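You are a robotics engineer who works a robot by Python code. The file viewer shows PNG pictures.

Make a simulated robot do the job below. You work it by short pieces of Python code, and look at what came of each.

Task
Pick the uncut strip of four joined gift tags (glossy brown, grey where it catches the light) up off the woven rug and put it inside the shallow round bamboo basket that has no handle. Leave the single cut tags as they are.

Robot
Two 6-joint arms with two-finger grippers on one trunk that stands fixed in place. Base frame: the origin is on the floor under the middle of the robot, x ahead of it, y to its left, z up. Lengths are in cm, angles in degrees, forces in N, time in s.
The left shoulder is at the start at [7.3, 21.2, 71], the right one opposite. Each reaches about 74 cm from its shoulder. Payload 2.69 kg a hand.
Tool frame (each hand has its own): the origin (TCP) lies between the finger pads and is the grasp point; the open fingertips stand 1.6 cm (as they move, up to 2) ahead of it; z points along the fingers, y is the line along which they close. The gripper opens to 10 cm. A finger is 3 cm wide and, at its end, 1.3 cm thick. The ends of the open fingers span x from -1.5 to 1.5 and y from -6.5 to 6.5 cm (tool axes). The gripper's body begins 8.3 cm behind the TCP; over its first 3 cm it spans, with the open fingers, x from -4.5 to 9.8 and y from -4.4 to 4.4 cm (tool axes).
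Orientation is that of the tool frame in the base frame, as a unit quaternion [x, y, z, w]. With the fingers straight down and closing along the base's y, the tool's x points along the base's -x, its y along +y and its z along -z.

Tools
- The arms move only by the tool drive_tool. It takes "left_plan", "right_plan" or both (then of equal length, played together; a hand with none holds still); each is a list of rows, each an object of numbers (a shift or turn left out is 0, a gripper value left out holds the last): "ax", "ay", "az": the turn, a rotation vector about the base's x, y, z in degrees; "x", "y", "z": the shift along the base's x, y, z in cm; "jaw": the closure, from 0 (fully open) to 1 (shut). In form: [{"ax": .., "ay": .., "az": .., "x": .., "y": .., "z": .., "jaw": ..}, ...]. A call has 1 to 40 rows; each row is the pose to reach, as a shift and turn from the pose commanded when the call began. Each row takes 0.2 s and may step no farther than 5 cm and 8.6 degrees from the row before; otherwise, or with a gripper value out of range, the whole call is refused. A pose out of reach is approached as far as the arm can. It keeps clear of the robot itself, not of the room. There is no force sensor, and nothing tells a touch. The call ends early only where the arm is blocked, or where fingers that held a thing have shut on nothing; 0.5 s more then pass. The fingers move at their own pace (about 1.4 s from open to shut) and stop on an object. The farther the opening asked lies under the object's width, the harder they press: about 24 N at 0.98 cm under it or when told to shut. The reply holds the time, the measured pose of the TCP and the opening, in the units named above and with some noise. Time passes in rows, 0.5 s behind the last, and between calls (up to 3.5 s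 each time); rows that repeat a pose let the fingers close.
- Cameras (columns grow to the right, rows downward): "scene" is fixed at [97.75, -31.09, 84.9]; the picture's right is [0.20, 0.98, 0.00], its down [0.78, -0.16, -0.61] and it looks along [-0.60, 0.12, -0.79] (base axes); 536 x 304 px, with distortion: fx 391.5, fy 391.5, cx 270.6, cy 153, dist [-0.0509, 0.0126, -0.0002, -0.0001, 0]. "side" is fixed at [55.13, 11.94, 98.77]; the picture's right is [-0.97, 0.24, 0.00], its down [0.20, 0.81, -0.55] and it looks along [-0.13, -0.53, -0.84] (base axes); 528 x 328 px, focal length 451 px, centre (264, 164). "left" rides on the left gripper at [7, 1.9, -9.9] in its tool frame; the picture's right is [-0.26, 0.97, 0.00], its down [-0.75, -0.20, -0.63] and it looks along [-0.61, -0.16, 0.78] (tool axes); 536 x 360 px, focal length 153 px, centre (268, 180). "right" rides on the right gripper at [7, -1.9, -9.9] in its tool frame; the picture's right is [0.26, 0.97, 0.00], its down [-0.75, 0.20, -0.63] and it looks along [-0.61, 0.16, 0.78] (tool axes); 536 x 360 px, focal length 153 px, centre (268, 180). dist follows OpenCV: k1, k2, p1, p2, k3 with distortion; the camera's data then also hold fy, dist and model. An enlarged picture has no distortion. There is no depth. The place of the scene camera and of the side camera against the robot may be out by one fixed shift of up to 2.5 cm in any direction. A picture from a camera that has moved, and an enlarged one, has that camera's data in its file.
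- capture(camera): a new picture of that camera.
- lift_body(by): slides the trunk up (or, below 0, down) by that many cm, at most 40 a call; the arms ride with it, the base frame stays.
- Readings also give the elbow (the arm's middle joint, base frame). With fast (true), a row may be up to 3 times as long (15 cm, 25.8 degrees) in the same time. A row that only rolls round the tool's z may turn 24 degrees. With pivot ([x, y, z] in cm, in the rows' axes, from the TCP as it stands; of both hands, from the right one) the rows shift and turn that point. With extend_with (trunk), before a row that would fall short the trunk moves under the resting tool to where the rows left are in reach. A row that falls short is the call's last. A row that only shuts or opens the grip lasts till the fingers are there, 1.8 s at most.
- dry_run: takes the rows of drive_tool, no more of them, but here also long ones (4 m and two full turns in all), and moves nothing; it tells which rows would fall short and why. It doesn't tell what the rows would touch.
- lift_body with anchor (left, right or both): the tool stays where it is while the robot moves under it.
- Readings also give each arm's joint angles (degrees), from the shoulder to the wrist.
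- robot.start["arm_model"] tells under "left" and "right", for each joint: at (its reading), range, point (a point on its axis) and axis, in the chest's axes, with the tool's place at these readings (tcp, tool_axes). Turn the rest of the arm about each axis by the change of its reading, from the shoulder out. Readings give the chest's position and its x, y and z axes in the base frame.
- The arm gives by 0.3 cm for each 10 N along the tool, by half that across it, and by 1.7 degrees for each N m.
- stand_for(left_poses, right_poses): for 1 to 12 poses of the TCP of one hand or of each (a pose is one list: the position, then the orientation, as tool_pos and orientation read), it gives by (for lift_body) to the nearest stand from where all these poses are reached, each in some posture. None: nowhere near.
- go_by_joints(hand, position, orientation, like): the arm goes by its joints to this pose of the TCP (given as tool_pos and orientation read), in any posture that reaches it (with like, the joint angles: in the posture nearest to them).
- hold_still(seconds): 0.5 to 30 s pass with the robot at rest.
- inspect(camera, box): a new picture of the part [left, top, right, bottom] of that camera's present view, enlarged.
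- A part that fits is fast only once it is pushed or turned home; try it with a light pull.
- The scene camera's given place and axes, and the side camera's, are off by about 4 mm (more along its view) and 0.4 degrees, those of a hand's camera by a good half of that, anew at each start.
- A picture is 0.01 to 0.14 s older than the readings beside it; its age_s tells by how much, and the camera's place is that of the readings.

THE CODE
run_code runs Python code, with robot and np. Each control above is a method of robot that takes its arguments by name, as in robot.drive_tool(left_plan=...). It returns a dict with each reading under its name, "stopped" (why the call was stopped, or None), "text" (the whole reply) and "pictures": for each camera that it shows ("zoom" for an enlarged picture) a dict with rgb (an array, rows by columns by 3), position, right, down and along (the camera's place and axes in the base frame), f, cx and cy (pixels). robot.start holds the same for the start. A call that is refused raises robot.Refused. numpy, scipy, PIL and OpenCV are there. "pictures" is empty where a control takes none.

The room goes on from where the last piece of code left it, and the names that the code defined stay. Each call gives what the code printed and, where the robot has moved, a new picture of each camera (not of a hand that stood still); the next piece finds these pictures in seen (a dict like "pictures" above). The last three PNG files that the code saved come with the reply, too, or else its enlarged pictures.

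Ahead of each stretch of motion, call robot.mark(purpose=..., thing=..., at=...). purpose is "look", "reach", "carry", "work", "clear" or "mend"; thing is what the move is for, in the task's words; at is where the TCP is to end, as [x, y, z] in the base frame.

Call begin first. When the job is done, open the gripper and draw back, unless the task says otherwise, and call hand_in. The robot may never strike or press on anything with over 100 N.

Request:
begin()

```text
The code runs in /workdir/runs/start0.
time_s: 0.0
left_tool_pos: [36.53, 21.06, 29.35]
left_orientation: [0.001, 1.0, 0.0, 0.0]
left_width: 10.0
left_joint angles: [8.1, -10.2, 0.0, 103.2, -10.6, -110.7, 0.0]
left_elbow: [13.53, 16.09, 43.21]
right_tool_pos: [31.18, -38.43, 29.14]
right_orientation: [0.0, 1.0, 0.0, 0.0]
right_width: 10.02
right_joint angles: [-5.3, 28.5, 0.0, 111.6, 29.3, -104.0, 8.8]
right_elbow: [7.28, -34.96, 45.72]
trunk travel left (down, up): [-26.8, 67.2]
chest position: [-0.04, -0.02, 71.79]
chest axes: [[1.0, 0.0, -0.0001], [0.0, 1.0, 0.0001], [0.0001, -0.0001, 1.0]]
at 0 s; pictures: scene, right, left, side
```

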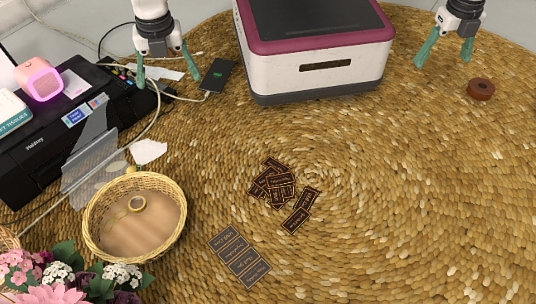

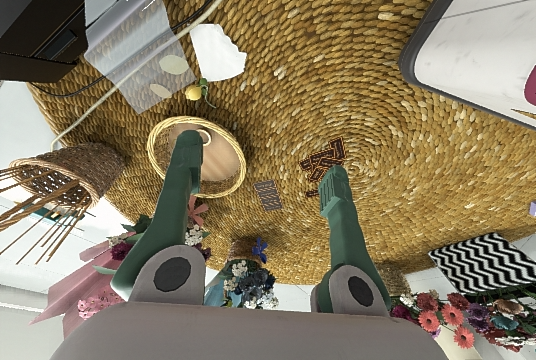

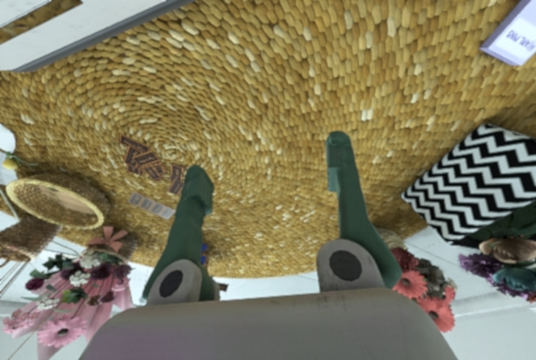

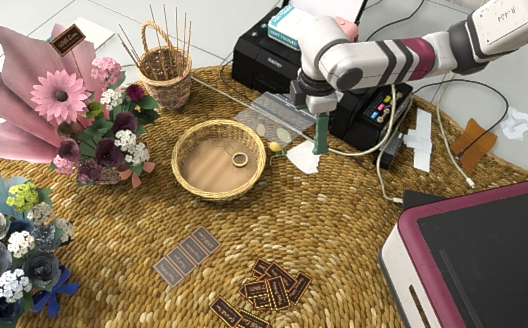

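```python
from PIL import Image
import cv2
print(robot.start.keys())
for k,p in robot.start['pictures'].items():
    print(k,{a:(b if a!='rgb' else b.shape) for a,b in p.items()})
z1=robot.inspect(camera='scene',box=[190,210,290,300])
z2=robot.inspect(camera='side',box=[140,215,230,295])
z3=robot.inspect(camera='right',box=[235,165,305,225])
for i,z in enumerate([z1,z2,z3]):
    p=z['pictures']['zoom'];print({a:(b if a!='rgb' else b.shape) for a,b in p.items()})
    Image.fromarray(p['rgb']).save(f'z{i}.png')
print(robot.start['arm_model'])
```

```text
dict_keys(['stopped', 'text', 'time_s', 'left_tool_pos', 'left_orientation', 'left_width', 'left_joint angles', 'left_elbow', 'right_tool_pos', 'right_orientation', 'right_width', 'right_joint angles', 'right_elbow', 'trunk travel left (down, up)', 'chest position', 'chest axes', 'pictures', 'arm_model'])
scene {'position': array([ 97.75, -31.09,  84.9 ]), 'right': array([0.2002, 0.9797, 0.    ]), 'down': array([ 0.7761, -0.1586, -0.6104]), 'along': array([-0.598 ,  0.1222, -0.7921]), 'f': 391.5, 'cx': 270.6, 'cy': 153.0, 'fy': 391.5, 'dist': array([-0.0509,  0.0126, -0.0002, -0.0001,  0.    ]), 'model': 'radial', 'age_s': 0.035, 'rgb': (304, 536, 3)}
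right {'position': array([ 24.14, -40.23,  38.96]), 'right': array([-2.584e-01,  9.661e-01, -7.000e-04]), 'down': array([0.7504, 0.2011, 0.6297]), 'along': array([ 0.6085,  0.1621, -0.7769]), 'f': 153.1, 'cx': 268.0, 'cy': 180.0, 'age_s': 0.029, 'rgb': (360, 536, 3)}
left {'position': array([29.44, 22.87, 39.35]), 'right': array([2.572e-01, 9.664e-01, 5.000e-04]), 'down': array([ 0.7505, -0.2   ,  0.6298]), 'along': array([ 0.6088, -0.1616, -0.7767]), 'f': 153.1, 'cx': 268.0, 'cy': 180.0, 'age_s': 0.016, 'rgb': (360, 536, 3)}
side {'position': array([55.13, 11.94, 98.77]), 'right': array([-0.9703,  0.2421,  0.    ]), 'down': array([ 0.2023,  0.8107, -0.5495]), 'along': array([-0.133 , -0.5331, -0.8355]), 'f': 450.6, 'cx': 264.0, 'cy': 164.0, 'age_s': 0.032, 'rgb': (328, 528, 3)}
{'position': array([ 97.75, -31.09,  84.9 ]), 'right': array([0.2002, 0.9797, 0.    ]), 'down': array([ 0.7761, -0.1586, -0.6104]), 'along': array([-0.598 ,  0.1222, -0.7921]), 'f': 1313.8, 'cx': 371.7, 'cy': -191.8, 'age_s': 0.035, 'rgb': (306, 536, 3)}
{'position': array([55.13, 11.94, 98.77]), 'right': array([-0.9703,  0.2421,  0.    ]), 'down': array([ 0.2023,  0.8107, -0.5495]), 'along': array([-0.133 , -0.5331, -0.8355]), 'f': 1847.4, 'cx': 587.9, 'cy': -209.1, 'age_s': 0.032, 'rgb': (328, 528, 3)}
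{'position': array([ 24.14, -40.23,  38.96]), 'right': array([-2.584e-01,  9.661e-01, -7.000e-04]), 'down': array([0.7504, 0.2011, 0.6297]), 'along': array([ 0.6085,  0.1621, -0.7769]), 'f': 918.7, 'cx': 256.0, 'cy': 90.0, 'age_s': 0.029, 'rgb': (360, 536, 3)}
{'left': {'at': [8.12, -10.21, 0.0, 103.21, -10.64, -110.75, -0.02], 'range': [[-66.0, 170.0], [-23.0, 147.0], [0.0, 0.0], [2.0, 144.0], [-164.0, 164.0], [-115.0, 115.0], [-172.0, 172.0]], 'point': [[6.99, 14.81, -0.79], [7.26, 21.23, -0.78], [8.34, 19.67, -9.2], [13.6, 15.93, -28.47], [21.6, 15.43, -28.33], [36.56, 21.13, -22.66], [36.56, 21.12, -28.16]], 'axis': [[0.0, -0.9554, -0.2954], [0.99, -0.0417, 0.135], [0.0, 0.0, 0.0], [-0.065, -0.9828, 0.173], [-0.9351, -0.0005, -0.3543], [0.0004, -1.0, 0.0003], [-0.0001, 0.0003, 1.0]], 'slides': [False, False, False, False, False, False, False], 'tcp': [36.56, 21.12, -43.16], 'tool_axes': [[-1.0, -0.0001, -0.0001], [-0.0001, 1.0, -0.0003], [0.0001, -0.0003, -1.0]]}, 'right': {'at': [-5.27, 28.46, 0.0, 111.59, 29.3, -103.96, 8.77], 'range': [[-66.0, 170.0], [-23.0, 147.0], [0.0, 0.0], [2.0, 144.0], [-164.0, 164.0], [-115.0, 115.0], [-172.0, 172.0]], 'point': [[6.99, -14.79, -0.79], [6.82, -21.22, -0.78], [6.04, -25.32, -8.34], [6.97, -34.97, -26.2], [14.97, -35.08, -26.72], [31.2, -38.31, -22.86], [31.19, -38.31, -28.36]], 'axis': [[0.0, -0.9553, 0.2956], [-0.9958, 0.0271, 0.0876], [0.0, 0.0, 0.0], [0.0179, -0.8793, 0.4759], [0.959, 0.1497, 0.2406], [0.154, -0.9881, 0.0009], [-0.0006, -0.001, -1.0]], 'slides': [False, False, False, False, False, False, False], 'tcp': [31.19, -38.33, -43.36], 'tool_axes': [[-1.0, -0.0015, 0.0006], [-0.0015, 1.0, -0.001], [-0.0006, -0.001, -1.0]]}}
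at 0 s; pictures: z0.png, z1.png, z2.png
```

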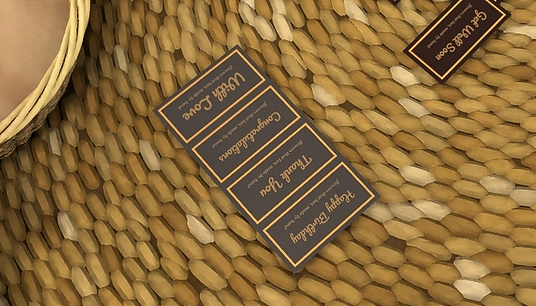

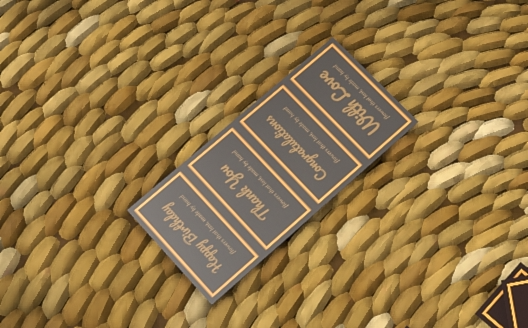

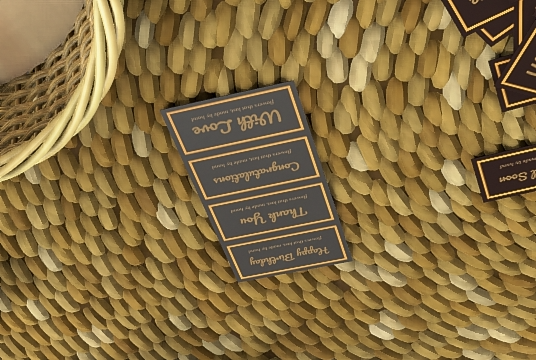

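```python
def ray(p,u,v):
    if 'dist' in p and p.get('dist') is not None:
        K=np.array([[p['f'],0,p['cx']],[0,p['fy'],p['cy']],[0,0,1]])
        x,y=cv2.undistortPoints(np.array([[[u,v]]],float),K,np.array(p['dist']))[0,0]
    else:
        x=(u-p['cx'])/p['f'];y=(v-p['cy'])/p['f']
    d=x*np.array(p['right'])+y*np.array(p['down'])+np.array(p['along'])
    return np.array(p['position'],float),d/np.linalg.norm(d)
def onz(p,u,v,z):
    o,d=ray(p,u,v);return o+d*(z-o[2])/d[2]
def tri(rs):
    A=np.zeros((3,3));b=np.zeros(3)
    for o,d in rs:
        M=np.eye(3)-np.outer(d,d);A+=M;b+=M@o
    X=np.linalg.solve(A,b)
    return X,[round(float(np.linalg.norm(np.cross(X-o,d))),2) for o,d in rs]
def proj(p,X):
    d=np.array(X)-p['position'];x=d@p['right'];y=d@p['down'];z=d@p['along']
    return np.array([p['cx']+p['f']*x/z,p['cy']+p['f']*y/z])
np.set_printoptions(precision=2,suppress=True)
P=[z['pictures']['zoom'] for z in (z1,z2,z3)]
C={'A':[(154,109),(333,37),(161,108)],'B':[(239,44),(417,121),(293,82)],'C':[(380,197),(211,306),(353,261)],'D':[(294,273),(127,209),(238,282)]}
for k,v in C.items():
    rs=[ray(p,*uv) for p,uv in zip(P,v)]
    print(k,tri(rs),tri(rs[:2]))
    for z in (0,1,2): print('   ',z,[onz(p,*uv,z) for p,uv in zip(P,v)])
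z4=robot.inspect(camera='left',box=[115,180,190,230])
z5=robot.inspect(camera='scene',box=[65,160,205,275])
z6=robot.inspect(camera='side',box=[155,110,285,210])
for i,z in enumerate([z4,z5,z6]):
    p=z['pictures']['zoom'];print({a:(b if a!='rgb' else b.shape) for a,b in p.items()})
    Image.fromarray(p['rgb']).save(f'z{i}.png')
```

```text
A (array([ 57.31, -37.46,   0.71]), [0.7, 0.82, 0.76]) (array([ 57.77, -37.48,   1.85]), [0.57, 0.57])
    0 [array([ 56.43, -38.06,   0.  ]), array([ 58.15, -37.9 ,   0.  ]), array([ 57.26, -36.86,   0.  ])]
    1 [array([ 56.92, -37.97,   1.  ]), array([ 58.12, -37.39,   1.  ]), array([ 56.41, -36.95,   1.  ])]
    2 [array([ 57.41, -37.89,   2.  ]), array([ 58.09, -36.89,   2.  ]), array([ 55.56, -37.03,   2.  ])]
B (array([ 53.57, -31.05,   0.87]), [0.66, 0.82, 0.77]) (array([ 54.06, -31.17,   1.84]), [0.55, 0.55])
    0 [array([ 52.65, -31.58,   0.  ]), array([ 54.38, -31.5 ,   0.  ]), array([ 53.6 , -30.31,   0.  ])]
    1 [array([ 53.19, -31.58,   1.  ]), array([ 54.39, -31.06,   1.  ]), array([ 52.84, -30.56,   1.  ])]
    2 [array([ 53.72, -31.57,   2.  ]), array([ 54.4 , -30.62,   2.  ]), array([ 52.08, -30.82,   2.  ])]
C (array([ 66.39, -23.38,   0.82]), [0.76, 0.76, 0.78]) (array([ 66.69, -23.65,   1.41]), [0.62, 0.62])
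    0 [array([ 65.71, -23.98,  -0.  ]), array([ 67.25, -23.67,   0.  ]), array([ 66.71, -22.42,   0.  ])]
    1 [array([ 66.09, -24.06,   1.  ]), array([ 67.13, -23.31,   1.  ]), array([ 65.62, -22.88,   1.  ])]
    2 [array([ 66.47, -24.15,   2.  ]), array([ 67.01, -22.95,   2.  ]), array([ 64.52, -23.34,   2.  ])]
D (array([ 70.21, -29.82,   0.88]), [0.7, 0.71, 0.71]) (array([ 70.46, -30.01,   1.64]), [0.56, 0.56])
    0 [array([ 69.51, -30.4 ,   0.  ]), array([ 71.07, -30.25,   0.  ]), array([ 70.65, -29.05,   0.  ])]
    1 [array([ 69.85, -30.41,   1.  ]), array([ 70.9 , -29.82,   1.  ]), array([ 69.46, -29.34,   1.  ])]
    2 [array([ 70.18, -30.42,   2.  ]), array([ 70.74, -29.4 ,   2.  ]), array([ 68.27, -29.62,   2.  ])]
{'position': array([29.44, 22.87, 39.35]), 'right': array([0.26, 0.97, 0.  ]), 'down': array([ 0.75, -0.2 ,  0.63]), 'along': array([ 0.61, -0.16, -0.78]), 'f': 1094.2, 'cx': 1093.4, 'cy': 1.3, 'age_s': 0.016, 'rgb': (360, 536, 3)}
{'position': array([ 97.75, -31.09,  84.9 ]), 'right': array([0.2 , 0.98, 0.  ]), 'down': array([ 0.78, -0.16, -0.61]), 'along': array([-0.6 ,  0.12, -0.79]), 'f': 1022.4, 'cx': 626.9, 'cy': -18.4, 'age_s': 0.035, 'rgb': (306, 536, 3)}
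{'position': array([55.13, 11.94, 98.77]), 'right': array([-0.97,  0.24,  0.  ]), 'down': array([ 0.2 ,  0.81, -0.55]), 'along': array([-0.13, -0.53, -0.84]), 'f': 1477.9, 'cx': 408.3, 'cy': 177.1, 'age_s': 0.032, 'rgb': (328, 528, 3)}
at 0 s; pictures: z0.png, z1.png, z2.png
```

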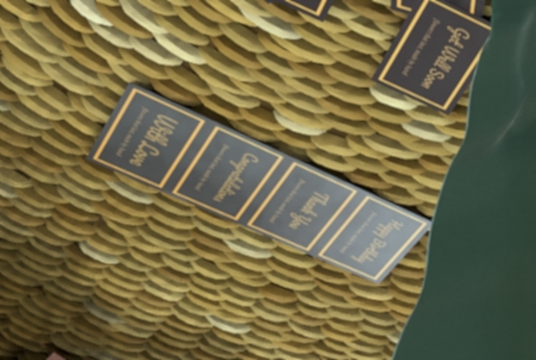

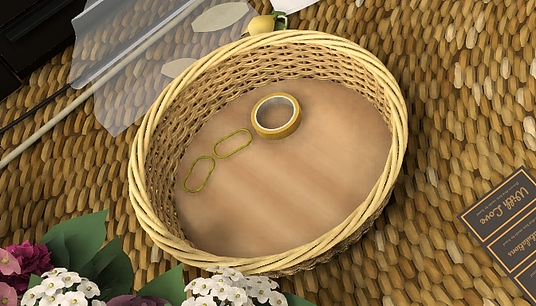

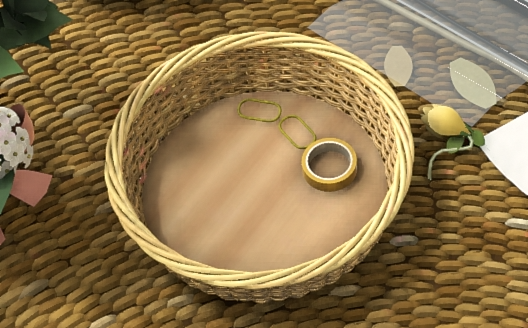

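```python
PL=z4['pictures']['zoom']
L={'A':(87.5,158),'B':(133,82),'C':(434,220),'D':(379,286)}
cor={}
for k in C:
    X,e=tri([ray(P[2],*C[k][2]),ray(PL,*L[k])]);cor[k]=X
    print(k,X,e)
for a,b in ('AB','BC','CD','DA'): print(a,b,np.linalg.norm(cor[a]-cor[b]))
from scipy.optimize import least_squares
Ps=z5['pictures']['zoom'];Pd=z6['pictures']['zoom']
rim_s=[(129,175),(140,125),(175,80),(230,45),(295,30),(355,44),(395,82),(410,135),(394,190),(352,237),(290,267),(225,273),(165,252),(137,218)]
rim_d=[(105,160),(117,108),(155,65),(210,39),(270,30),(335,43),(385,79),(410,125),(413,175),(393,225),(345,267),(270,287),(200,280),(145,248),(115,205)]
for z in (4,6,7,8,9,10):
    for p,r in ((Ps,rim_s),(Pd,rim_d)):
        pts=np.array([onz(p,*uv,z) for uv in r])[:,:2]
        s=least_squares(lambda q:np.linalg.norm(pts-q[:2],axis=1)-q[2],[*pts.mean(0),10])
        print(z,s.x,np.abs(s.fun).max().round(2),end=' | ')
    print()
print('tape',tri([ray(Ps,275,113),ray(Pd,329,159)]))
z7=robot.inspect(camera='right',box=[130,100,270,210])
z8=robot.inspect(camera='scene',box=[100,0,230,110])
z9=robot.inspect(camera='side',box=[270,70,370,170])
for i,z in enumerate([z7,z8,z9]):
    p=z['pictures']['zoom']
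    Image.fromarray(p['rgb']).save(f'z{i}.png')
```

```text
A [ 56.1  -36.97   1.28] [0.06, 0.06]
B [ 52.45 -30.64   1.28] [0.14, 0.14]
C [ 64.96 -23.09   1.33] [0.2, 0.2]
D [ 68.89 -29.46   1.4 ] [0.06, 0.06]
A B 7.303077210512089
B C 14.617125508179567
C D 7.488571145788849
D A 14.83055679949443
4 [ 48.12 -53.27  12.21] 0.23 | 4 [ 50.6  -53.62  12.08] 0.29 | 
6 [ 49.35 -52.72  11.91] 0.23 | 6 [ 50.7  -52.24  11.83] 0.28 | 
7 [ 49.96 -52.45  11.76] 0.22 | 7 [ 50.75 -51.55  11.7 ] 0.28 | 
8 [ 50.58 -52.17  11.6 ] 0.22 | 8 [ 50.8  -50.86  11.57] 0.27 | 
9 [ 51.19 -51.9   11.45] 0.22 | 9 [ 50.84 -50.16  11.44] 0.27 | 
10 [ 51.8  -51.62  11.3 ] 0.22 | 10 [ 50.89 -49.47  11.32] 0.27 | 
tape (array([ 45.21, -52.61,   3.48]), [0.6, 0.6])
at 0 s; pictures: z0.png, z1.png, z2.png
```

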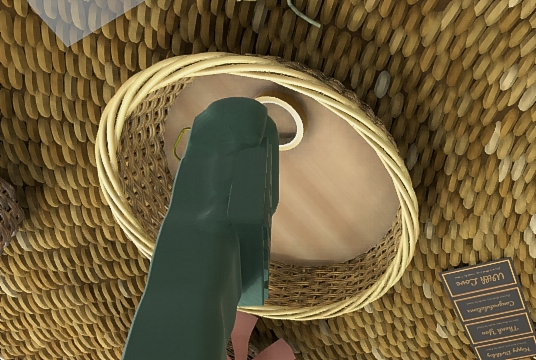

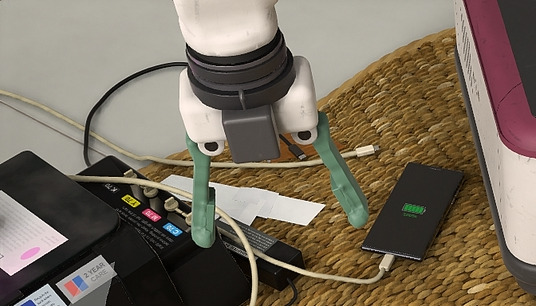

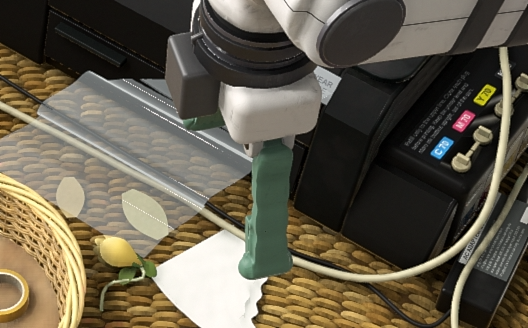

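```python
za=robot.inspect(camera='scene',box=[400,15,490,75])
zb=robot.inspect(camera='right',box=[150,115,380,270])
zc=robot.inspect(camera='left',box=[120,185,160,212])
for i,z in enumerate([za,zb,zc]):
    p=z['pictures']['zoom']
    Image.fromarray(p['rgb']).resize((p['rgb'].shape[1]*2,p['rgb'].shape[0]*2),Image.LANCZOS).save(f'z{i}.png')
```

```text
at 0 s; pictures: z0.png, z1.png, z2.png
```

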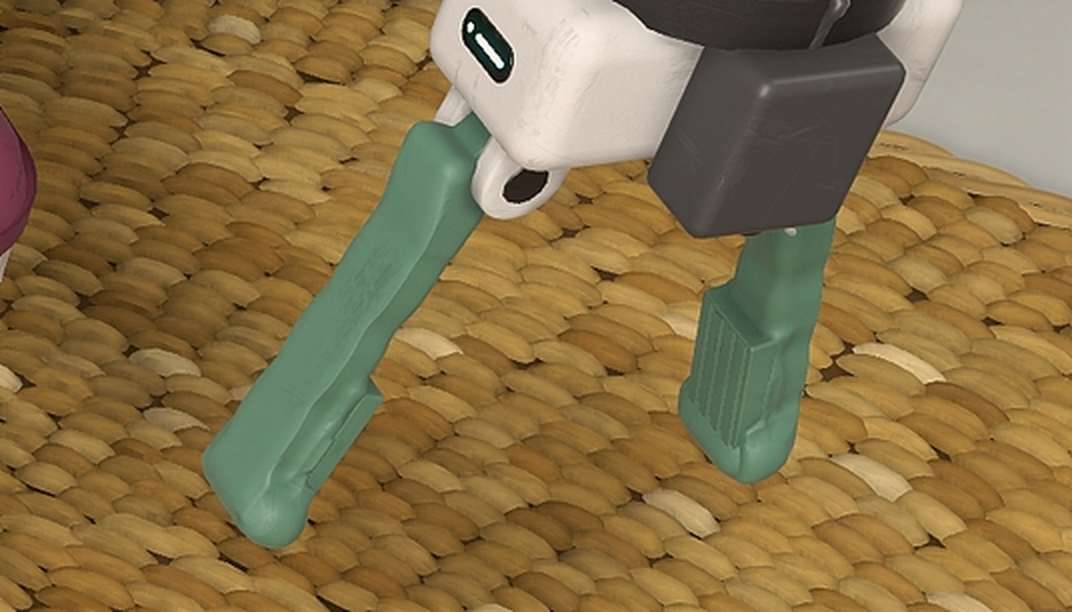

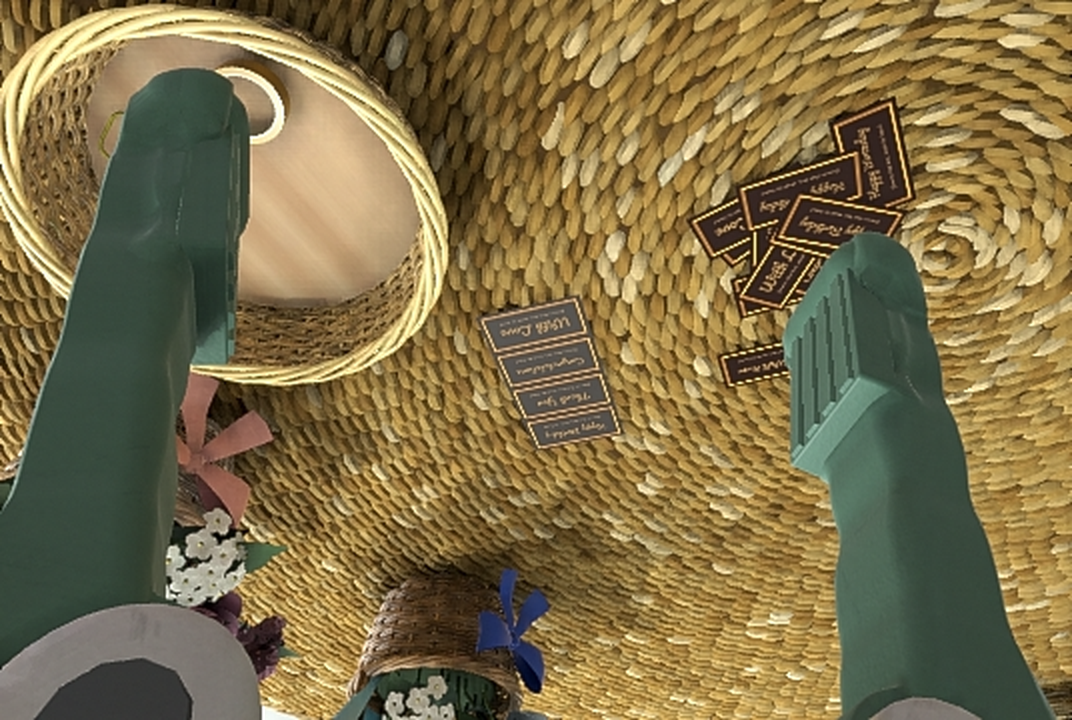

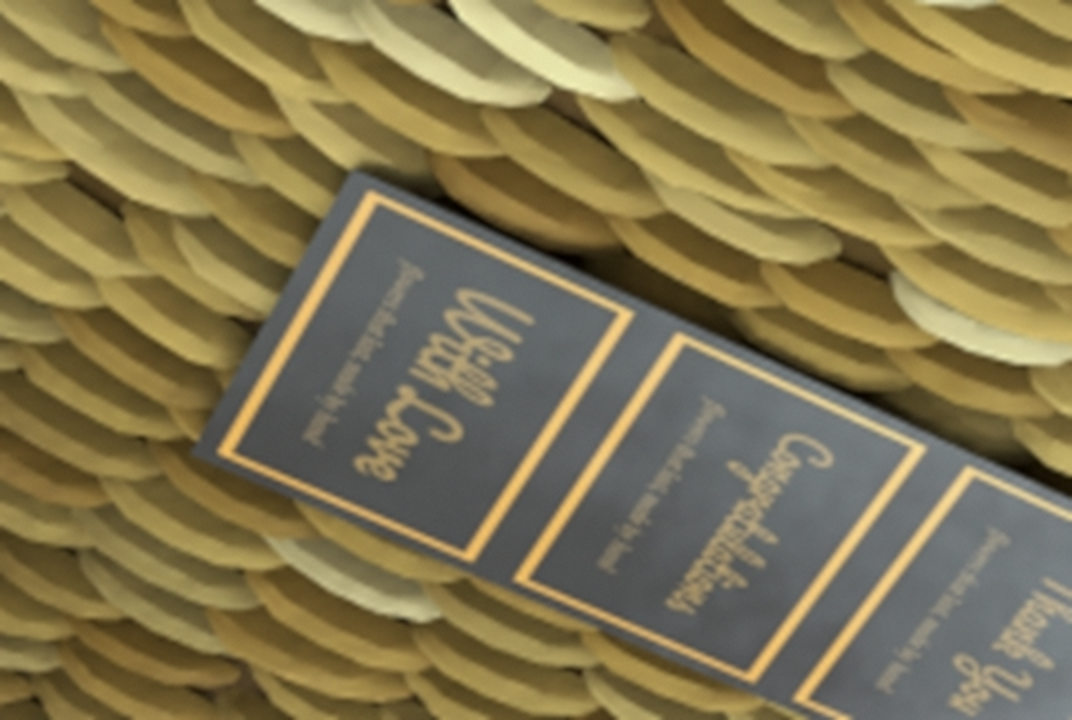

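```python
za=robot.inspect(camera='scene',box=[125,45,215,97])
zb=robot.inspect(camera='right',box=[300,158,375,222])
zc=robot.inspect(camera='right',box=[155,120,230,200])
for i,z in enumerate([za,zb,zc]):
    p=z['pictures']['zoom'];print({a:(b if a!='rgb' else b.shape) for a,b in p.items()})
    Image.fromarray(p['rgb']).resize((p['rgb'].shape[1]*2,p['rgb'].shape[0]*2),Image.LANCZOS).save(f'z{i}.png')
```

```text
{'position': array([ 97.75, -31.09,  84.9 ]), 'right': array([0.2 , 0.98, 0.  ]), 'down': array([ 0.78, -0.16, -0.61]), 'along': array([-0.6 ,  0.12, -0.79]), 'f': 2261.1, 'cx': 853.6, 'cy': 630.3, 'age_s': 0.035, 'rgb': (306, 536, 3)}
{'position': array([ 24.14, -40.23,  38.96]), 'right': array([-0.26,  0.97, -0.  ]), 'down': array([0.75, 0.2 , 0.63]), 'along': array([ 0.61,  0.16, -0.78]), 'f': 861.3, 'cx': -122.9, 'cy': 123.8, 'age_s': 0.029, 'rgb': (360, 536, 3)}
{'position': array([ 24.14, -40.23,  38.96]), 'right': array([-0.26,  0.97, -0.  ]), 'down': array([0.75, 0.2 , 0.63]), 'along': array([ 0.61,  0.16, -0.78]), 'f': 689.0, 'cx': 607.8, 'cy': 270.0, 'age_s': 0.029, 'rgb': (360, 536, 3)}
at 0 s; pictures: z0.png, z1.png, z2.png
```

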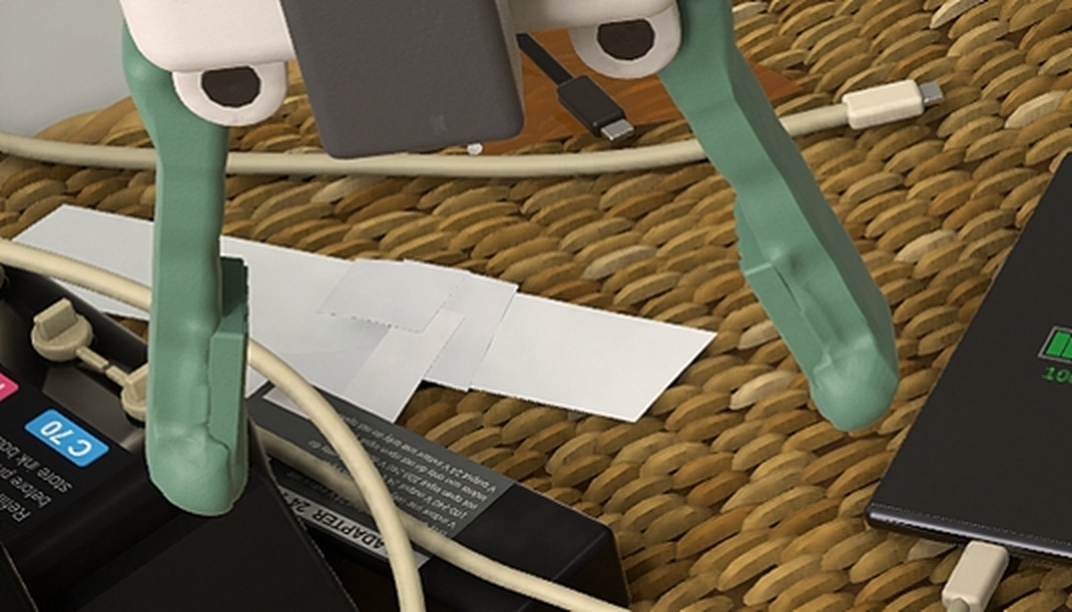

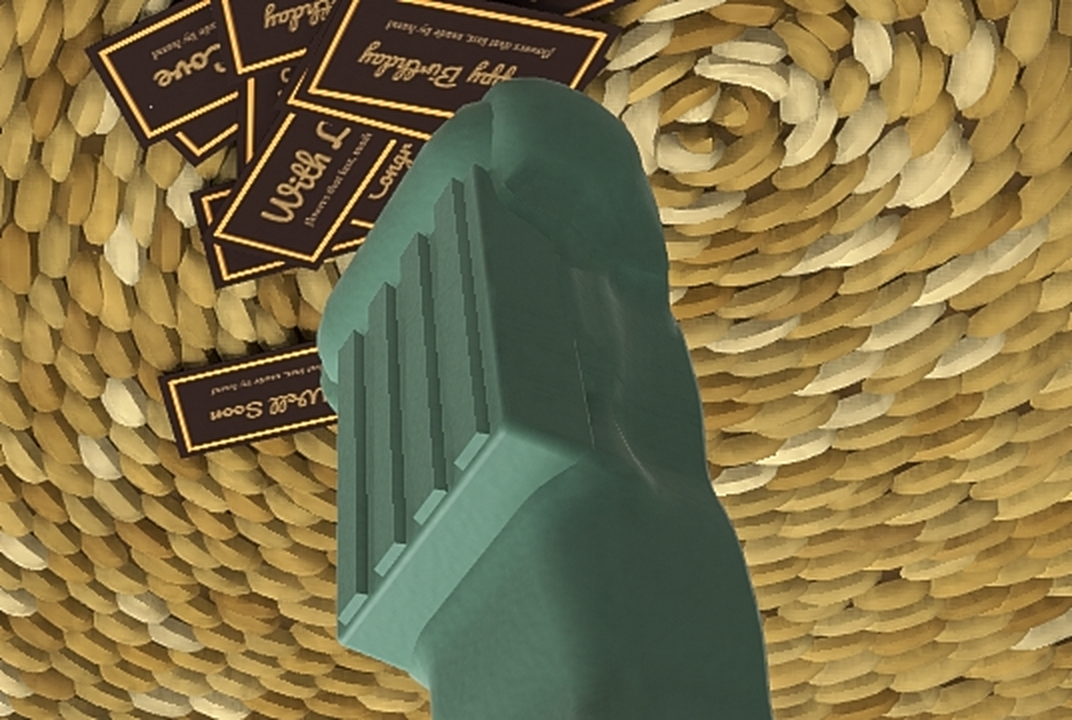

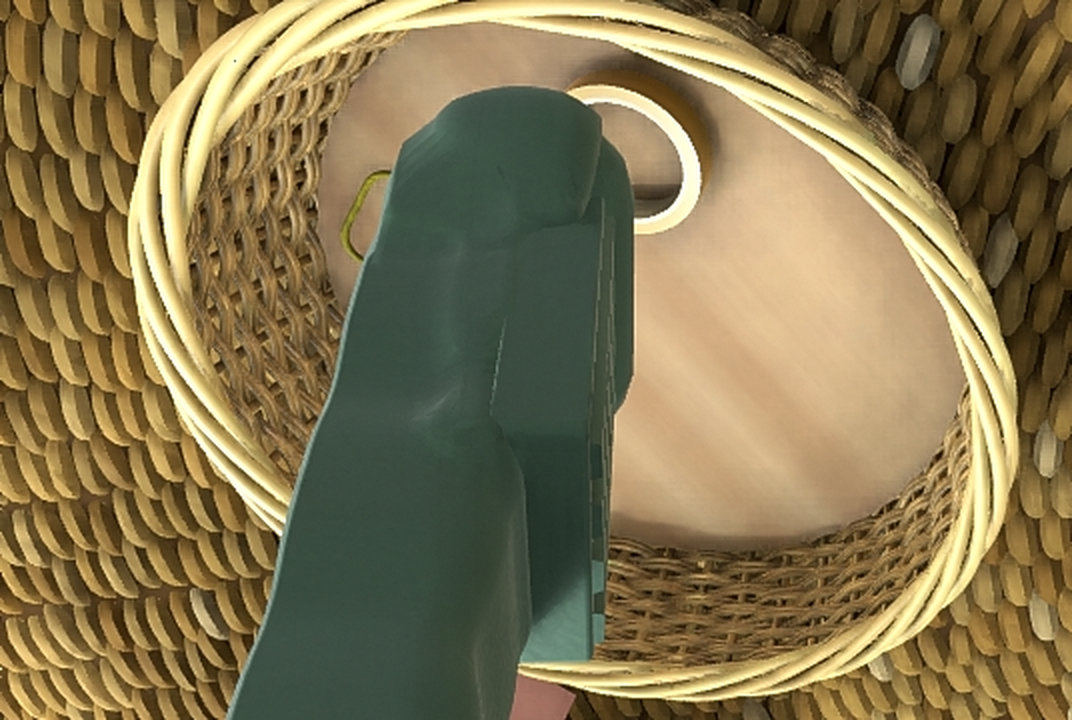

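```python
from scipy.spatial.transform import Rotation as R
cen=np.mean(list(cor.values()),0);print(cen)
yaw=30.7
u=np.array([np.cos(np.radians(yaw)),np.sin(np.radians(yaw)),0]);w=np.array([-u[1],u[0],0])
R0=R.from_quat([0,1,0,0])
def ori(yaw,lean=0,roll=0):
    return R.from_euler('z',yaw,degrees=True)*R.from_euler('x',roll,degrees=True)*R.from_euler('y',-lean,degrees=True)*R0
print(ori(yaw,20).as_matrix())
for s in (0,-2,-4,-5.5):
  for lean in (0,5,10,15,20,30):
    p=cen+s*u;p[2]=3.1
    r=robot.stand_for(right_poses=[[*p,*ori(yaw,lean).as_quat()]])
    print(s,lean,r['text'])
```

```text
[ 60.6  -30.04   1.32]
[[-0.81 -0.51  0.29]
 [-0.48  0.86  0.17]
 [-0.34 -0.   -0.94]]
0 0 by: None
0 5 by: None
0 10 by: None
0 15 by: None
0 20 by: None
0 30 by: None
-2 0 by: None
-2 5 by: None
-2 10 by: None
-2 15 by: None
-2 20 by: None
-2 30 by: None
-4 0 by: None
-4 5 by: None
-4 10 by: None
-4 15 by: None
-4 20 by: None
-4 30 by: None
-5.5 0 by: None
-5.5 5 by: None
-5.5 10 by: None
-5.5 15 by: None
-5.5 20 by: None
-5.5 30 by: None
at 0 s; pictures: scene, side
```

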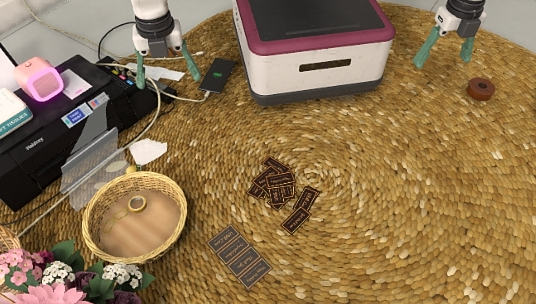

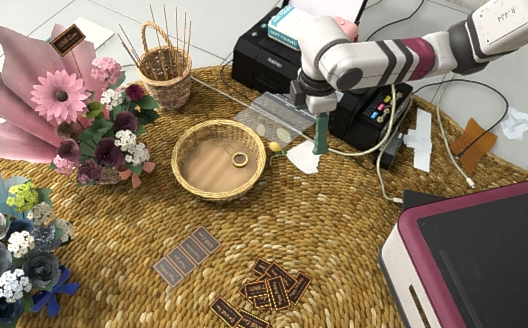

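```python
AM=robot.start['arm_model']
def fk(side,q,chest):
    m=AM[side];Rr=np.eye(3);t=np.zeros(3);pts=[]
    for i in range(7):
        a=np.array(m['axis'][i]);p=np.array(m['point'][i])
        pts.append(Rr@p+t+chest)
        if np.linalg.norm(a)<.5: continue
        Ri=R.from_rotvec(a/np.linalg.norm(a)*np.radians(q[i]-m['at'][i])).as_matrix()
        t=Rr@(p-Ri@p)+t;Rr=Rr@Ri
    return Rr@np.array(m['tcp'])+t+chest,Rr@np.array(m['tool_axes']).T,np.array(pts)
def ik(side,p,rot,chest,q0=None):
    m=AM[side];idx=[0,1,3,4,5,6]
    lo=np.array([m['range'][i][0] for i in idx]);hi=np.array([m['range'][i][1] for i in idx])
    q0=np.array(m['at'] if q0 is None else q0,float)
    def f(x):
        q=np.zeros(7);q[idx]=x
        P_,M,_=fk(side,q,chest)
        return np.r_[P_-p,30*(R.from_matrix(M)*rot.inv()).as_rotvec()]
    s=least_squares(f,np.clip(q0[idx],lo+.1,hi-.1),bounds=(lo,hi))
    q=np.zeros(7);q[idx]=s.x
    return q,np.linalg.norm(s.fun)
ch0=np.array(robot.start['chest position'])
print(fk('right',robot.start['right_joint angles'],ch0)[0])
for s in (0,-2,-4,-5.5):
  for lean in (0,10,15,20,30,40):
    p=cen+s*u;p[2]=3.1
    q,e=ik('right',p,ori(yaw,lean),ch0+[0,0,-26.])
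    print(s,lean,q,round(e,2))
for p,l in (([50,-30,10],0),([50,-30,3],0),([45,-30,3],0),([60,-30,10],30),([60,-30,20],30),([60,-30,3],45),([60,-30,6],30)):
    print(p,l,robot.stand_for(right_poses=[[*p,*ori(yaw,l).as_quat()]])['text'])
p=cen.copy();p[2]=3.1
d=p-np.array(robot.start['right_tool_pos']);rv=(ori(yaw,20)*R0.inv()).as_rotvec(degrees=True)
print(robot.dry_run(right_plan=[dict(x=d[0],y=d[1],z=d[2],ax=rv[0],ay=rv[1],az=rv[2])])['text'])
```

```text
[ 31.11 -38.38  28.43]
0 0 [ 59.55  13.24   0.    15.1   15.37 -70.75 -31.44] 3.58
0 10 [ 57.78  15.31   0.    16.56  22.63 -64.85 -35.6 ] 1.56
0 15 [ 56.69  16.41   0.    17.36  26.89 -61.88 -38.29] 0.66
0 20 [ 51.51  17.43   0.    26.78  30.24 -62.75 -38.61] 0.0
0 30 [ 39.99  19.17   0.    46.58  36.61 -62.49 -37.85] 0.0
0 40 [ 33.65  20.9    0.    53.89  45.59 -56.1  -41.67] 0.0
-2 0 [ 58.71  14.34   0.    15.29  16.08 -71.57 -32.75] 2.39
-2 10 [ 56.87  16.57   0.    16.83  23.73 -65.8  -37.16] 0.41
-2 15 [ 48.57  17.57   0.    33.37  26.32 -70.01 -35.5 ] 0.0
-2 20 [ 42.64  18.53   0.    44.06  29.48 -70.46 -34.82] 0.0
-2 30 [ 34.73  20.48   0.    55.52  36.96 -65.83 -35.96] 0.0
-2 40 [ 29.07  22.32   0.    60.95  46.02 -58.18 -39.92] 0.0
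-4 0 [ 57.81  15.5    0.    15.49  16.85 -72.36 -34.12] 1.24
-4 10 [ 47.06  17.7    0.    36.63  23.23 -75.75 -33.95] 0.0
-4 15 [ 41.46  18.75   0.    46.85  26.54 -76.08 -33.31] 0.0
-4 20 [ 37.15  19.83   0.    53.74  30.11 -74.45 -33.28] 0.0
-4 30 [ 30.27  21.95   0.    62.53  37.88 -68.16 -34.69] 0.0
-4 40 [ 24.98  23.9    0.    66.78  46.98 -59.62 -38.68] 0.0
-5.5 0 [ 57.11  16.41   0.    15.65  17.48 -72.93 -35.19] 0.41
-5.5 10 [ 42.04  18.6    0.    46.09  23.63 -80.08 -32.73] 0.0
-5.5 15 [ 37.52  19.74   0.    53.77  27.19 -78.98 -32.41] 0.0
-5.5 20 [ 33.67  20.9    0.    59.48  30.91 -76.62 -32.47] 0.0
-5.5 30 [ 27.22  23.15   0.    67.02  38.82 -69.45 -33.94] 0.0
-5.5 40 [ 22.11  25.18   0.    70.59  47.95 -60.36 -37.96] 0.0
[50, -30, 10] 0 by: -20.0
[50, -30, 3] 0 by: None
[45, -30, 3] 0 by: -20.0
[60, -30, 10] 30 by: None
[60, -30, 20] 30 by: -20.0
[60, -30, 3] 45 by: None
[60, -30, 6] 30 by: None
right hand would fall short: row 1 (row 1: the arm is stretched; short by 17.8 cm and 16.0 degrees; no clear posture reaches the last pose from here; with extend_with the robot looks for a place from which the rows are in reach)
at 0 s; pictures: scene, side
```

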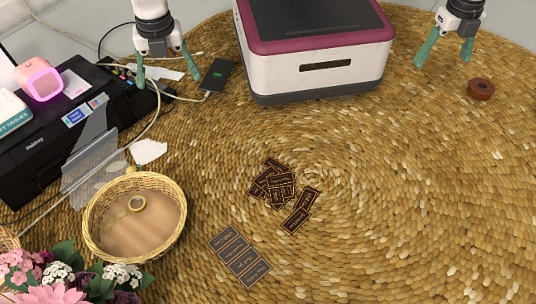

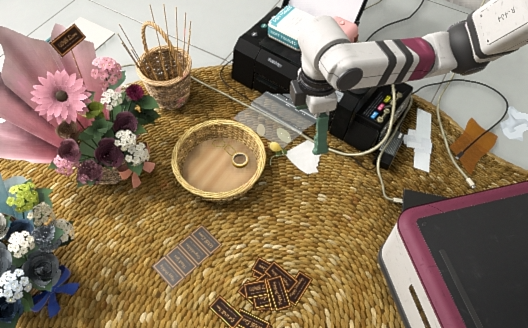

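```python
S=robot.start['pictures']
za=robot.inspect(camera='scene',box=[215,0,415,115])
zb=robot.inspect(camera='side',box=[330,170,528,328])
zc=robot.inspect(camera='scene',box=[0,30,200,220])
for i,z in enumerate([za,zb,zc]):
    p=z['pictures']['zoom']
    Image.fromarray(p['rgb']).save(f'z{i}.png')
print(onz(S['scene'],258,105,1.2),onz(S['scene'],378,89,1.2),onz(S['scene'],481,90,2))
for z in (15,18,20,22,25):
    print(z,onz(S['scene'],252,45,z),onz(S['scene'],393,30,z),onz(S['side'],400,212,z))
```

```text
[ 16.1  -18.24   1.2 ] [16.65 19.53  1.2 ] [24.06 50.66  2.  ]
15 [  5.48 -17.69  15.  ] [ 6.54 25.18 15.  ] [ 17.25 -23.07  15.  ]
18 [  9.44 -18.27  18.  ] [10.45 22.77 18.  ] [ 18.6  -21.82  18.  ]
20 [ 12.08 -18.65  20.  ] [13.06 21.16 20.  ] [ 19.51 -20.98  20.  ]
22 [ 14.72 -19.04  22.  ] [15.67 19.55 22.  ] [ 20.41 -20.15  22.  ]
25 [ 18.68 -19.61  25.  ] [19.59 17.13 25.  ] [ 21.77 -18.89  25.  ]
at 0 s; pictures: z0.png, z1.png, z2.png
```

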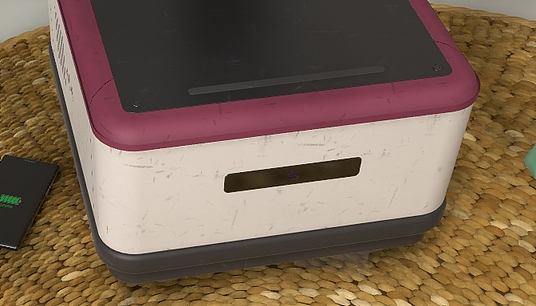

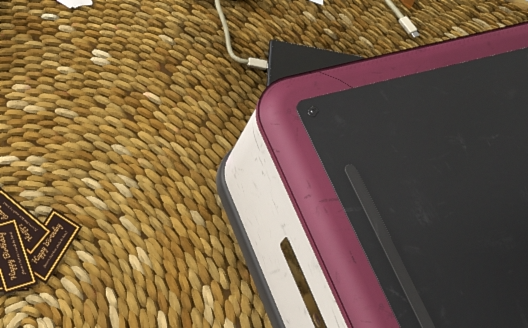

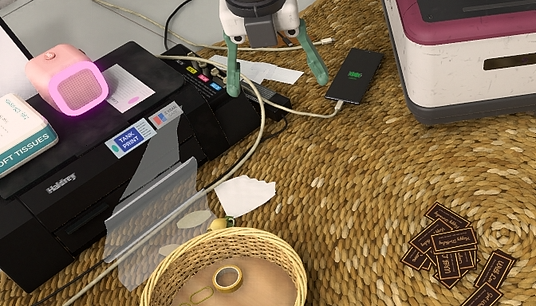

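```python
Pa=za['pictures']['zoom'];Pb=zb['pictures']['zoom']
print(tri([ray(Pa,131,105),ray(Pb,313,111)]),tri([ray(Pa,190,91),ray(Pb,349,166)]),tri([ray(Pa,225,174),ray(Pb,286,237)]))
for s_ in ('left','right'):
    AM[s_]['tcp']=list(np.array(robot.start[s_+'_tool_pos'])-ch0)
def boxdist(p,top=29.):
    lo=np.array([-30,-21,0]);hi=np.array([22.5,21,top])
    return np.linalg.norm(np.maximum(0,np.maximum(lo-p,p-hi)))
def clear(side,q,chest):
    t,M,pts=fk(side,q,chest)
    ch=[pts[1],pts[3],pts[4],pts[5],t]
    return min(boxdist(a+(b-a)*k) for a,b in zip(ch[:-1],ch[1:]) for k in np.linspace(0,1,15)),pts[3]
chl=ch0+[0,0,-26.8]
for p,l,y in (([46,24,40],15,0),([50,24,44],20,0),([46,30,40],10,0),([42,36,40],5,0),([40,40,40],0,0),([38,44,40],0,0),([44,40,42],10,0),([52,21,48],25,0),([48,32,46],20,0)):
    q,e=ik('left',np.array(p,float),ori(y,l),ch0)
    print(p,l,q,round(e,2),clear('left',q,chl))
for s,lean in ((-1.5,20),(-2.5,15),(-3,12),(-3.5,12),(-4,10)):
  for z in (2.5,9):
    p=cen+s*u;p[2]=z
    q,e=ik('right',p,ori(yaw,lean),chl)
    print(s,lean,z,q,round(e,2),clear('right',q,chl))
```

```text
(array([ 18.17, -16.07,  25.51]), [0.67, 0.67]) (array([ 17.81, -10.4 ,  26.09]), [0.56, 0.56]) (array([22.71, -7.74, 19.65]), [0.65, 0.65])
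[46, 24, 40] 15 [  22.25    1.4     0.    109.21    0.82 -115.      6.71] 0.5 (np.float64(0.0), array([20.71, 20.95, 18.54]))
[50, 24, 44] 20 [  29.52    4.7     0.    106.99    4.09 -115.      9.65] 0.27 (np.float64(0.7034757314808873), array([24.13, 22.01, 20.54]))
[46, 30, 40] 10 [  22.47   16.74    0.    105.44   18.55 -115.     11.59] 1.15 (np.float64(4.560673568772365), array([21.22, 28.49, 19.88]))
[42, 36, 40] 5 [  15.42   33.17    0.    110.58   37.94 -115.     17.33] 1.18 (np.float64(8.77348601338831), array([17.47, 36.41, 21.83]))
[40, 40, 40] 0 [  13.75   41.77    0.    108.1    47.19 -115.     17.75] 0.75 (np.float64(10.562585592266963), array([16.3 , 39.94, 24.12]))
[38, 44, 40] 0 [   9.52   50.2     0.    107.28   53.95 -109.75   16.9 ] 0.0 (np.float64(11.98209037316608), array([13.98, 43.07, 26.55]))
[44, 40, 42] 10 [  17.19   41.33    0.    107.76   43.97 -109.58   17.34] 0.0 (np.float64(10.576006107714349), array([17.91, 39.59, 24.57]))
[52, 21, 48] 25 [  35.08   -0.15    0.    106.78   -1.99 -115.      9.28] 0.49 (np.float64(0.0), array([26.08, 19.08, 22.04]))
[48, 32, 46] 20 [  24.37   26.17    0.    114.72   28.22 -115.     18.45] 0.46 (np.float64(7.271607237079665), array([21.98, 32.76, 22.04]))
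-1.5 20 2.5 [ 45.51  17.88   0.    37.59  29.54 -67.1  -36.29] 0.0 (np.float64(5.675839634715667), array([ 30.76, -26.78,  27.47]))
-1.5 20 9 [ 41.89  20.38   0.    59.3   29.53 -83.63 -28.52] 0.0 (np.float64(6.0148871497314), array([ 29.45, -28.4 ,  26.47]))
-2.5 15 2.5 [ 47.62  17.52   0.    34.1   26.32 -69.79 -35.57] 0.0 (np.float64(6.015219967184994), array([ 31.46, -26.35,  28.26]))
-2.5 15 9 [ 43.52  19.98   0.    57.07  26.77 -87.43 -28.5 ] 0.0 (np.float64(6.052574227702149), array([ 30.05, -28.02,  27.02]))
-3 12 2.5 [ 49.87  17.24   0.    29.78  24.55 -70.27 -35.65] 0.0 (np.float64(6.503482946303918), array([ 32.18, -25.92,  29.15]))
-3 12 9 [ 44.82  19.64   0.    54.96  25.02 -89.28 -28.68] 0.0 (np.float64(6.124641395721597), array([ 30.51, -27.71,  27.47]))
-3.5 12 2.5 [ 47.36  17.51   0.    34.8   24.42 -72.64 -34.77] 0.0 (np.float64(5.952377533574987), array([ 31.38, -26.37,  28.16]))
-3.5 12 9 [ 43.61  20.     0.    57.15  25.35 -90.23 -28.41] 0.0 (np.float64(6.069373122615867), array([ 30.08, -28.02,  27.06]))
-4 10 2.5 [ 48.02  17.4    0.    33.55  23.22 -73.71 -34.59] 0.0 (np.float64(6.077114663067089), array([ 31.59, -26.24,  28.41]))
-4 10 9 [ 44.08  19.88   0.    56.39  24.28 -91.71 -28.5 ] 0.0 (np.float64(6.091310750961731), array([ 30.24, -27.91,  27.22]))
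at 0 s; pictures: none, as the robot has not moved
```

```python
print('zigzag',onz(S['left'],403,195,1.3),onz(S['left'],485,125,1.3),onz(S['left'],403,195,10),onz(S['left'],485,125,10),'purple',onz(S['left'],482,48,1.3))
print(tri([ray(S['left'],403,195),ray(S['right'],430,251)]),tri([ray(S['left'],485,125),ray(S['right'],497,233)]))
cmd={'right':(np.array(robot.start['right_tool_pos']),R0),'left':(np.array(robot.start['left_tool_pos']),R0)}
def row(side,p,rot,jaw=None):
    p0,r0=cmd[side];d=np.array(p)-p0;rv=(rot*r0.inv()).as_rotvec(degrees=True)
    r=dict(x=float(d[0]),y=float(d[1]),z=float(d[2]),ax=float(rv[0]),ay=float(rv[1]),az=float(rv[2]))
    if jaw is not None:r['jaw']=float(jaw)
    return r
def line(side,p1,r1,n,jaw=None,start=None):
    p0,r0=start or cmd[side];rv=(r1*r0.inv()).as_rotvec();out=[]
    for i in range(1,n+1):
        t=i/n;k=t*t*(3-2*t)
        out.append(row(side,p0+(np.array(p1)-p0)*k,R.from_rotvec(rv*k)*r0,jaw))
    return out
LEAN=13
hov=cen-3.0*u;hov[2]=7.5+26.7
lp=np.array([38.,38,38]);lr=ori(0,8)
rp_=line('right',hov,ori(yaw,LEAN),11,0.12);lp_=line('left',lp,lr,11)
print(robot.dry_run(left_plan=lp_,right_plan=rp_)['text'])
q,e=ik('left',lp,lr,ch0);print(q,e,clear('left',q,chl))
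```

```text
zigzag [77.85 58.6   1.3 ] [56.16 71.47  1.3 ] [66.78 50.43 10.  ] [50.05 60.35 10.  ] purple [38.71 62.15  1.3 ]
(array([76.79, 57.94,  1.83]), [0.24, 0.24]) (array([55.97, 70.92,  1.78]), [0.12, 0.12])
left hand would fall short: row 4, 5, 6, 7, 8, 9, 10, 11 (row 4: joint 5 at its end (1 is at the shoulder); short by 2.4 cm and 1.0 degrees; another posture of the arm reaches the last pose; with extend_with the robot looks for a place from which the rows are in reach)
[   4.97   37.51    0.    118.64   39.93 -109.3    19.41] 1.6135230528153094e-14 (np.float64(9.47351683609948), array([12.2 , 38.62, 21.7 ]))
at 0 s; pictures: scene, side
```

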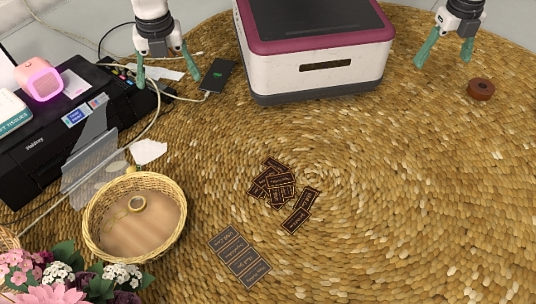

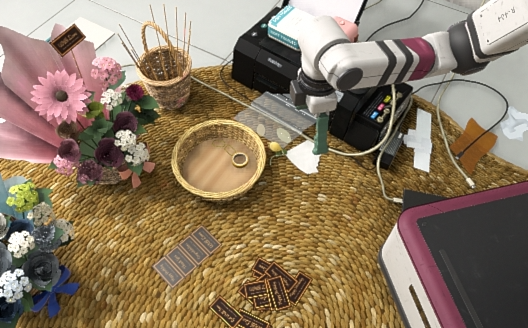

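```python
for lp,l in (([40.,38,38],20),([42.,37,38],25),([42.,36,39],30)):
    lp=np.array(lp);lr=ori(0,l)
    lp_=line('left',lp,lr,11)
    print(robot.dry_run(left_plan=lp_,right_plan=rp_)['text'])
    q,e=ik('left',lp,lr,ch0);print(q,e,clear('left',q,chl))
```

```text
every row is in reach
[  0.63  36.99   0.   120.7   34.71 -95.71  18.14] 3.2824692744955554e-11 (np.float64(9.31795700359837), array([10.03, 38.5 , 21.24]))
every row is in reach
[  1.86  32.71   0.   119.4   29.58 -92.13  15.88] 2.1841231862864376e-12 (np.float64(8.407049446990888), array([10.67, 36.72, 20.08]))
every row is in reach
[ -0.42  31.02   0.   123.46  26.44 -89.15  16.39] 7.751618552698389e-11 (np.float64(8.026618458100986), array([ 9.49, 36.03, 19.52]))
at 0 s; pictures: scene, side
```

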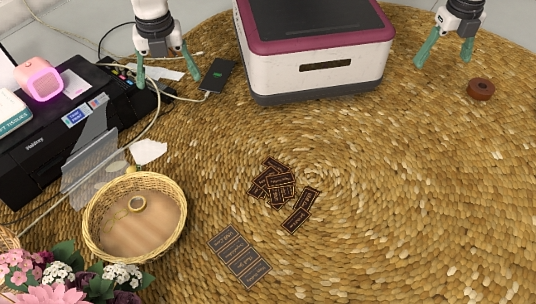

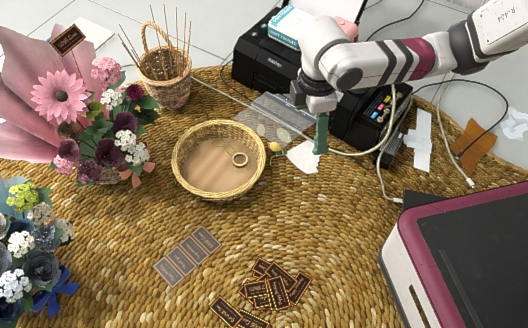

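```python
lp=np.array([40.,38.5,38]);lr=ori(0,20)
lp_=line('left',lp,lr,11)
robot.mark(purpose='reach',thing='uncut strip of four joined gift tags',at=[float(hov[0]),float(hov[1]),7.5])
r=robot.drive_tool(left_plan=lp_,right_plan=rp_);print(r['text'])
cmd['left']=(lp,lr);cmd['right']=(hov.copy(),ori(yaw,LEAN))
h1=robot.capture(camera='right')['pictures']['right']
uv=np.array([proj(h1,c) for c in cor.values()]);print(uv)
b=[int(uv[:,0].min()-15),int(uv[:,1].min()-8),int(uv[:,0].max()+15),int(uv[:,1].max()+8)]
H1=robot.inspect(camera='right',box=b)['pictures']['zoom']
Image.fromarray(H1['rgb']).save('z0.png');print([proj(H1,c) for c in cor.values()])
```

```text
time_s: 3.2
left_tool_pos: [39.98, 38.35, 37.84]
left_orientation: [0.001, 0.985, 0.0, 0.171]
left_width: 10.0
left_joint angles: [-0.1, 37.8, 0.0, 120.4, 35.4, -94.7, 18.1]
left_elbow: [9.82, 38.76, 48.26]
right_tool_pos: [58.05, -31.52, 34.31]
right_orientation: [-0.264, 0.958, 0.028, 0.107]
right_width: 8.81
right_joint angles: [44.0, 19.1, 0.0, 53.0, 24.9, -85.9, -29.5]
right_elbow: [30.34, -27.39, 53.73]
left joints allow a turn about the tool's z of: [190.0, -150.0]
right joints allow a turn about the tool's z of: [200.0, -140.0]
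trunk travel left (down, up): [-26.8, 67.2]
chest position: [-0.04, -0.01, 71.79]
chest axes: [[1.0, -0.0001, -0.0002], [0.0001, 1.0, 0.0], [0.0002, 0.0, 1.0]]
[[263.9   22.71]
 [299.94  36.94]
 [278.09 108.21]
 [250.58 100.9 ]]
[array([230.65,  30.7 ]), array([357.85,  80.95]), array([280.71, 332.52]), array([183.6 , 306.69])]
at 3 s; pictures: scene, right, left, side, z0.png
```

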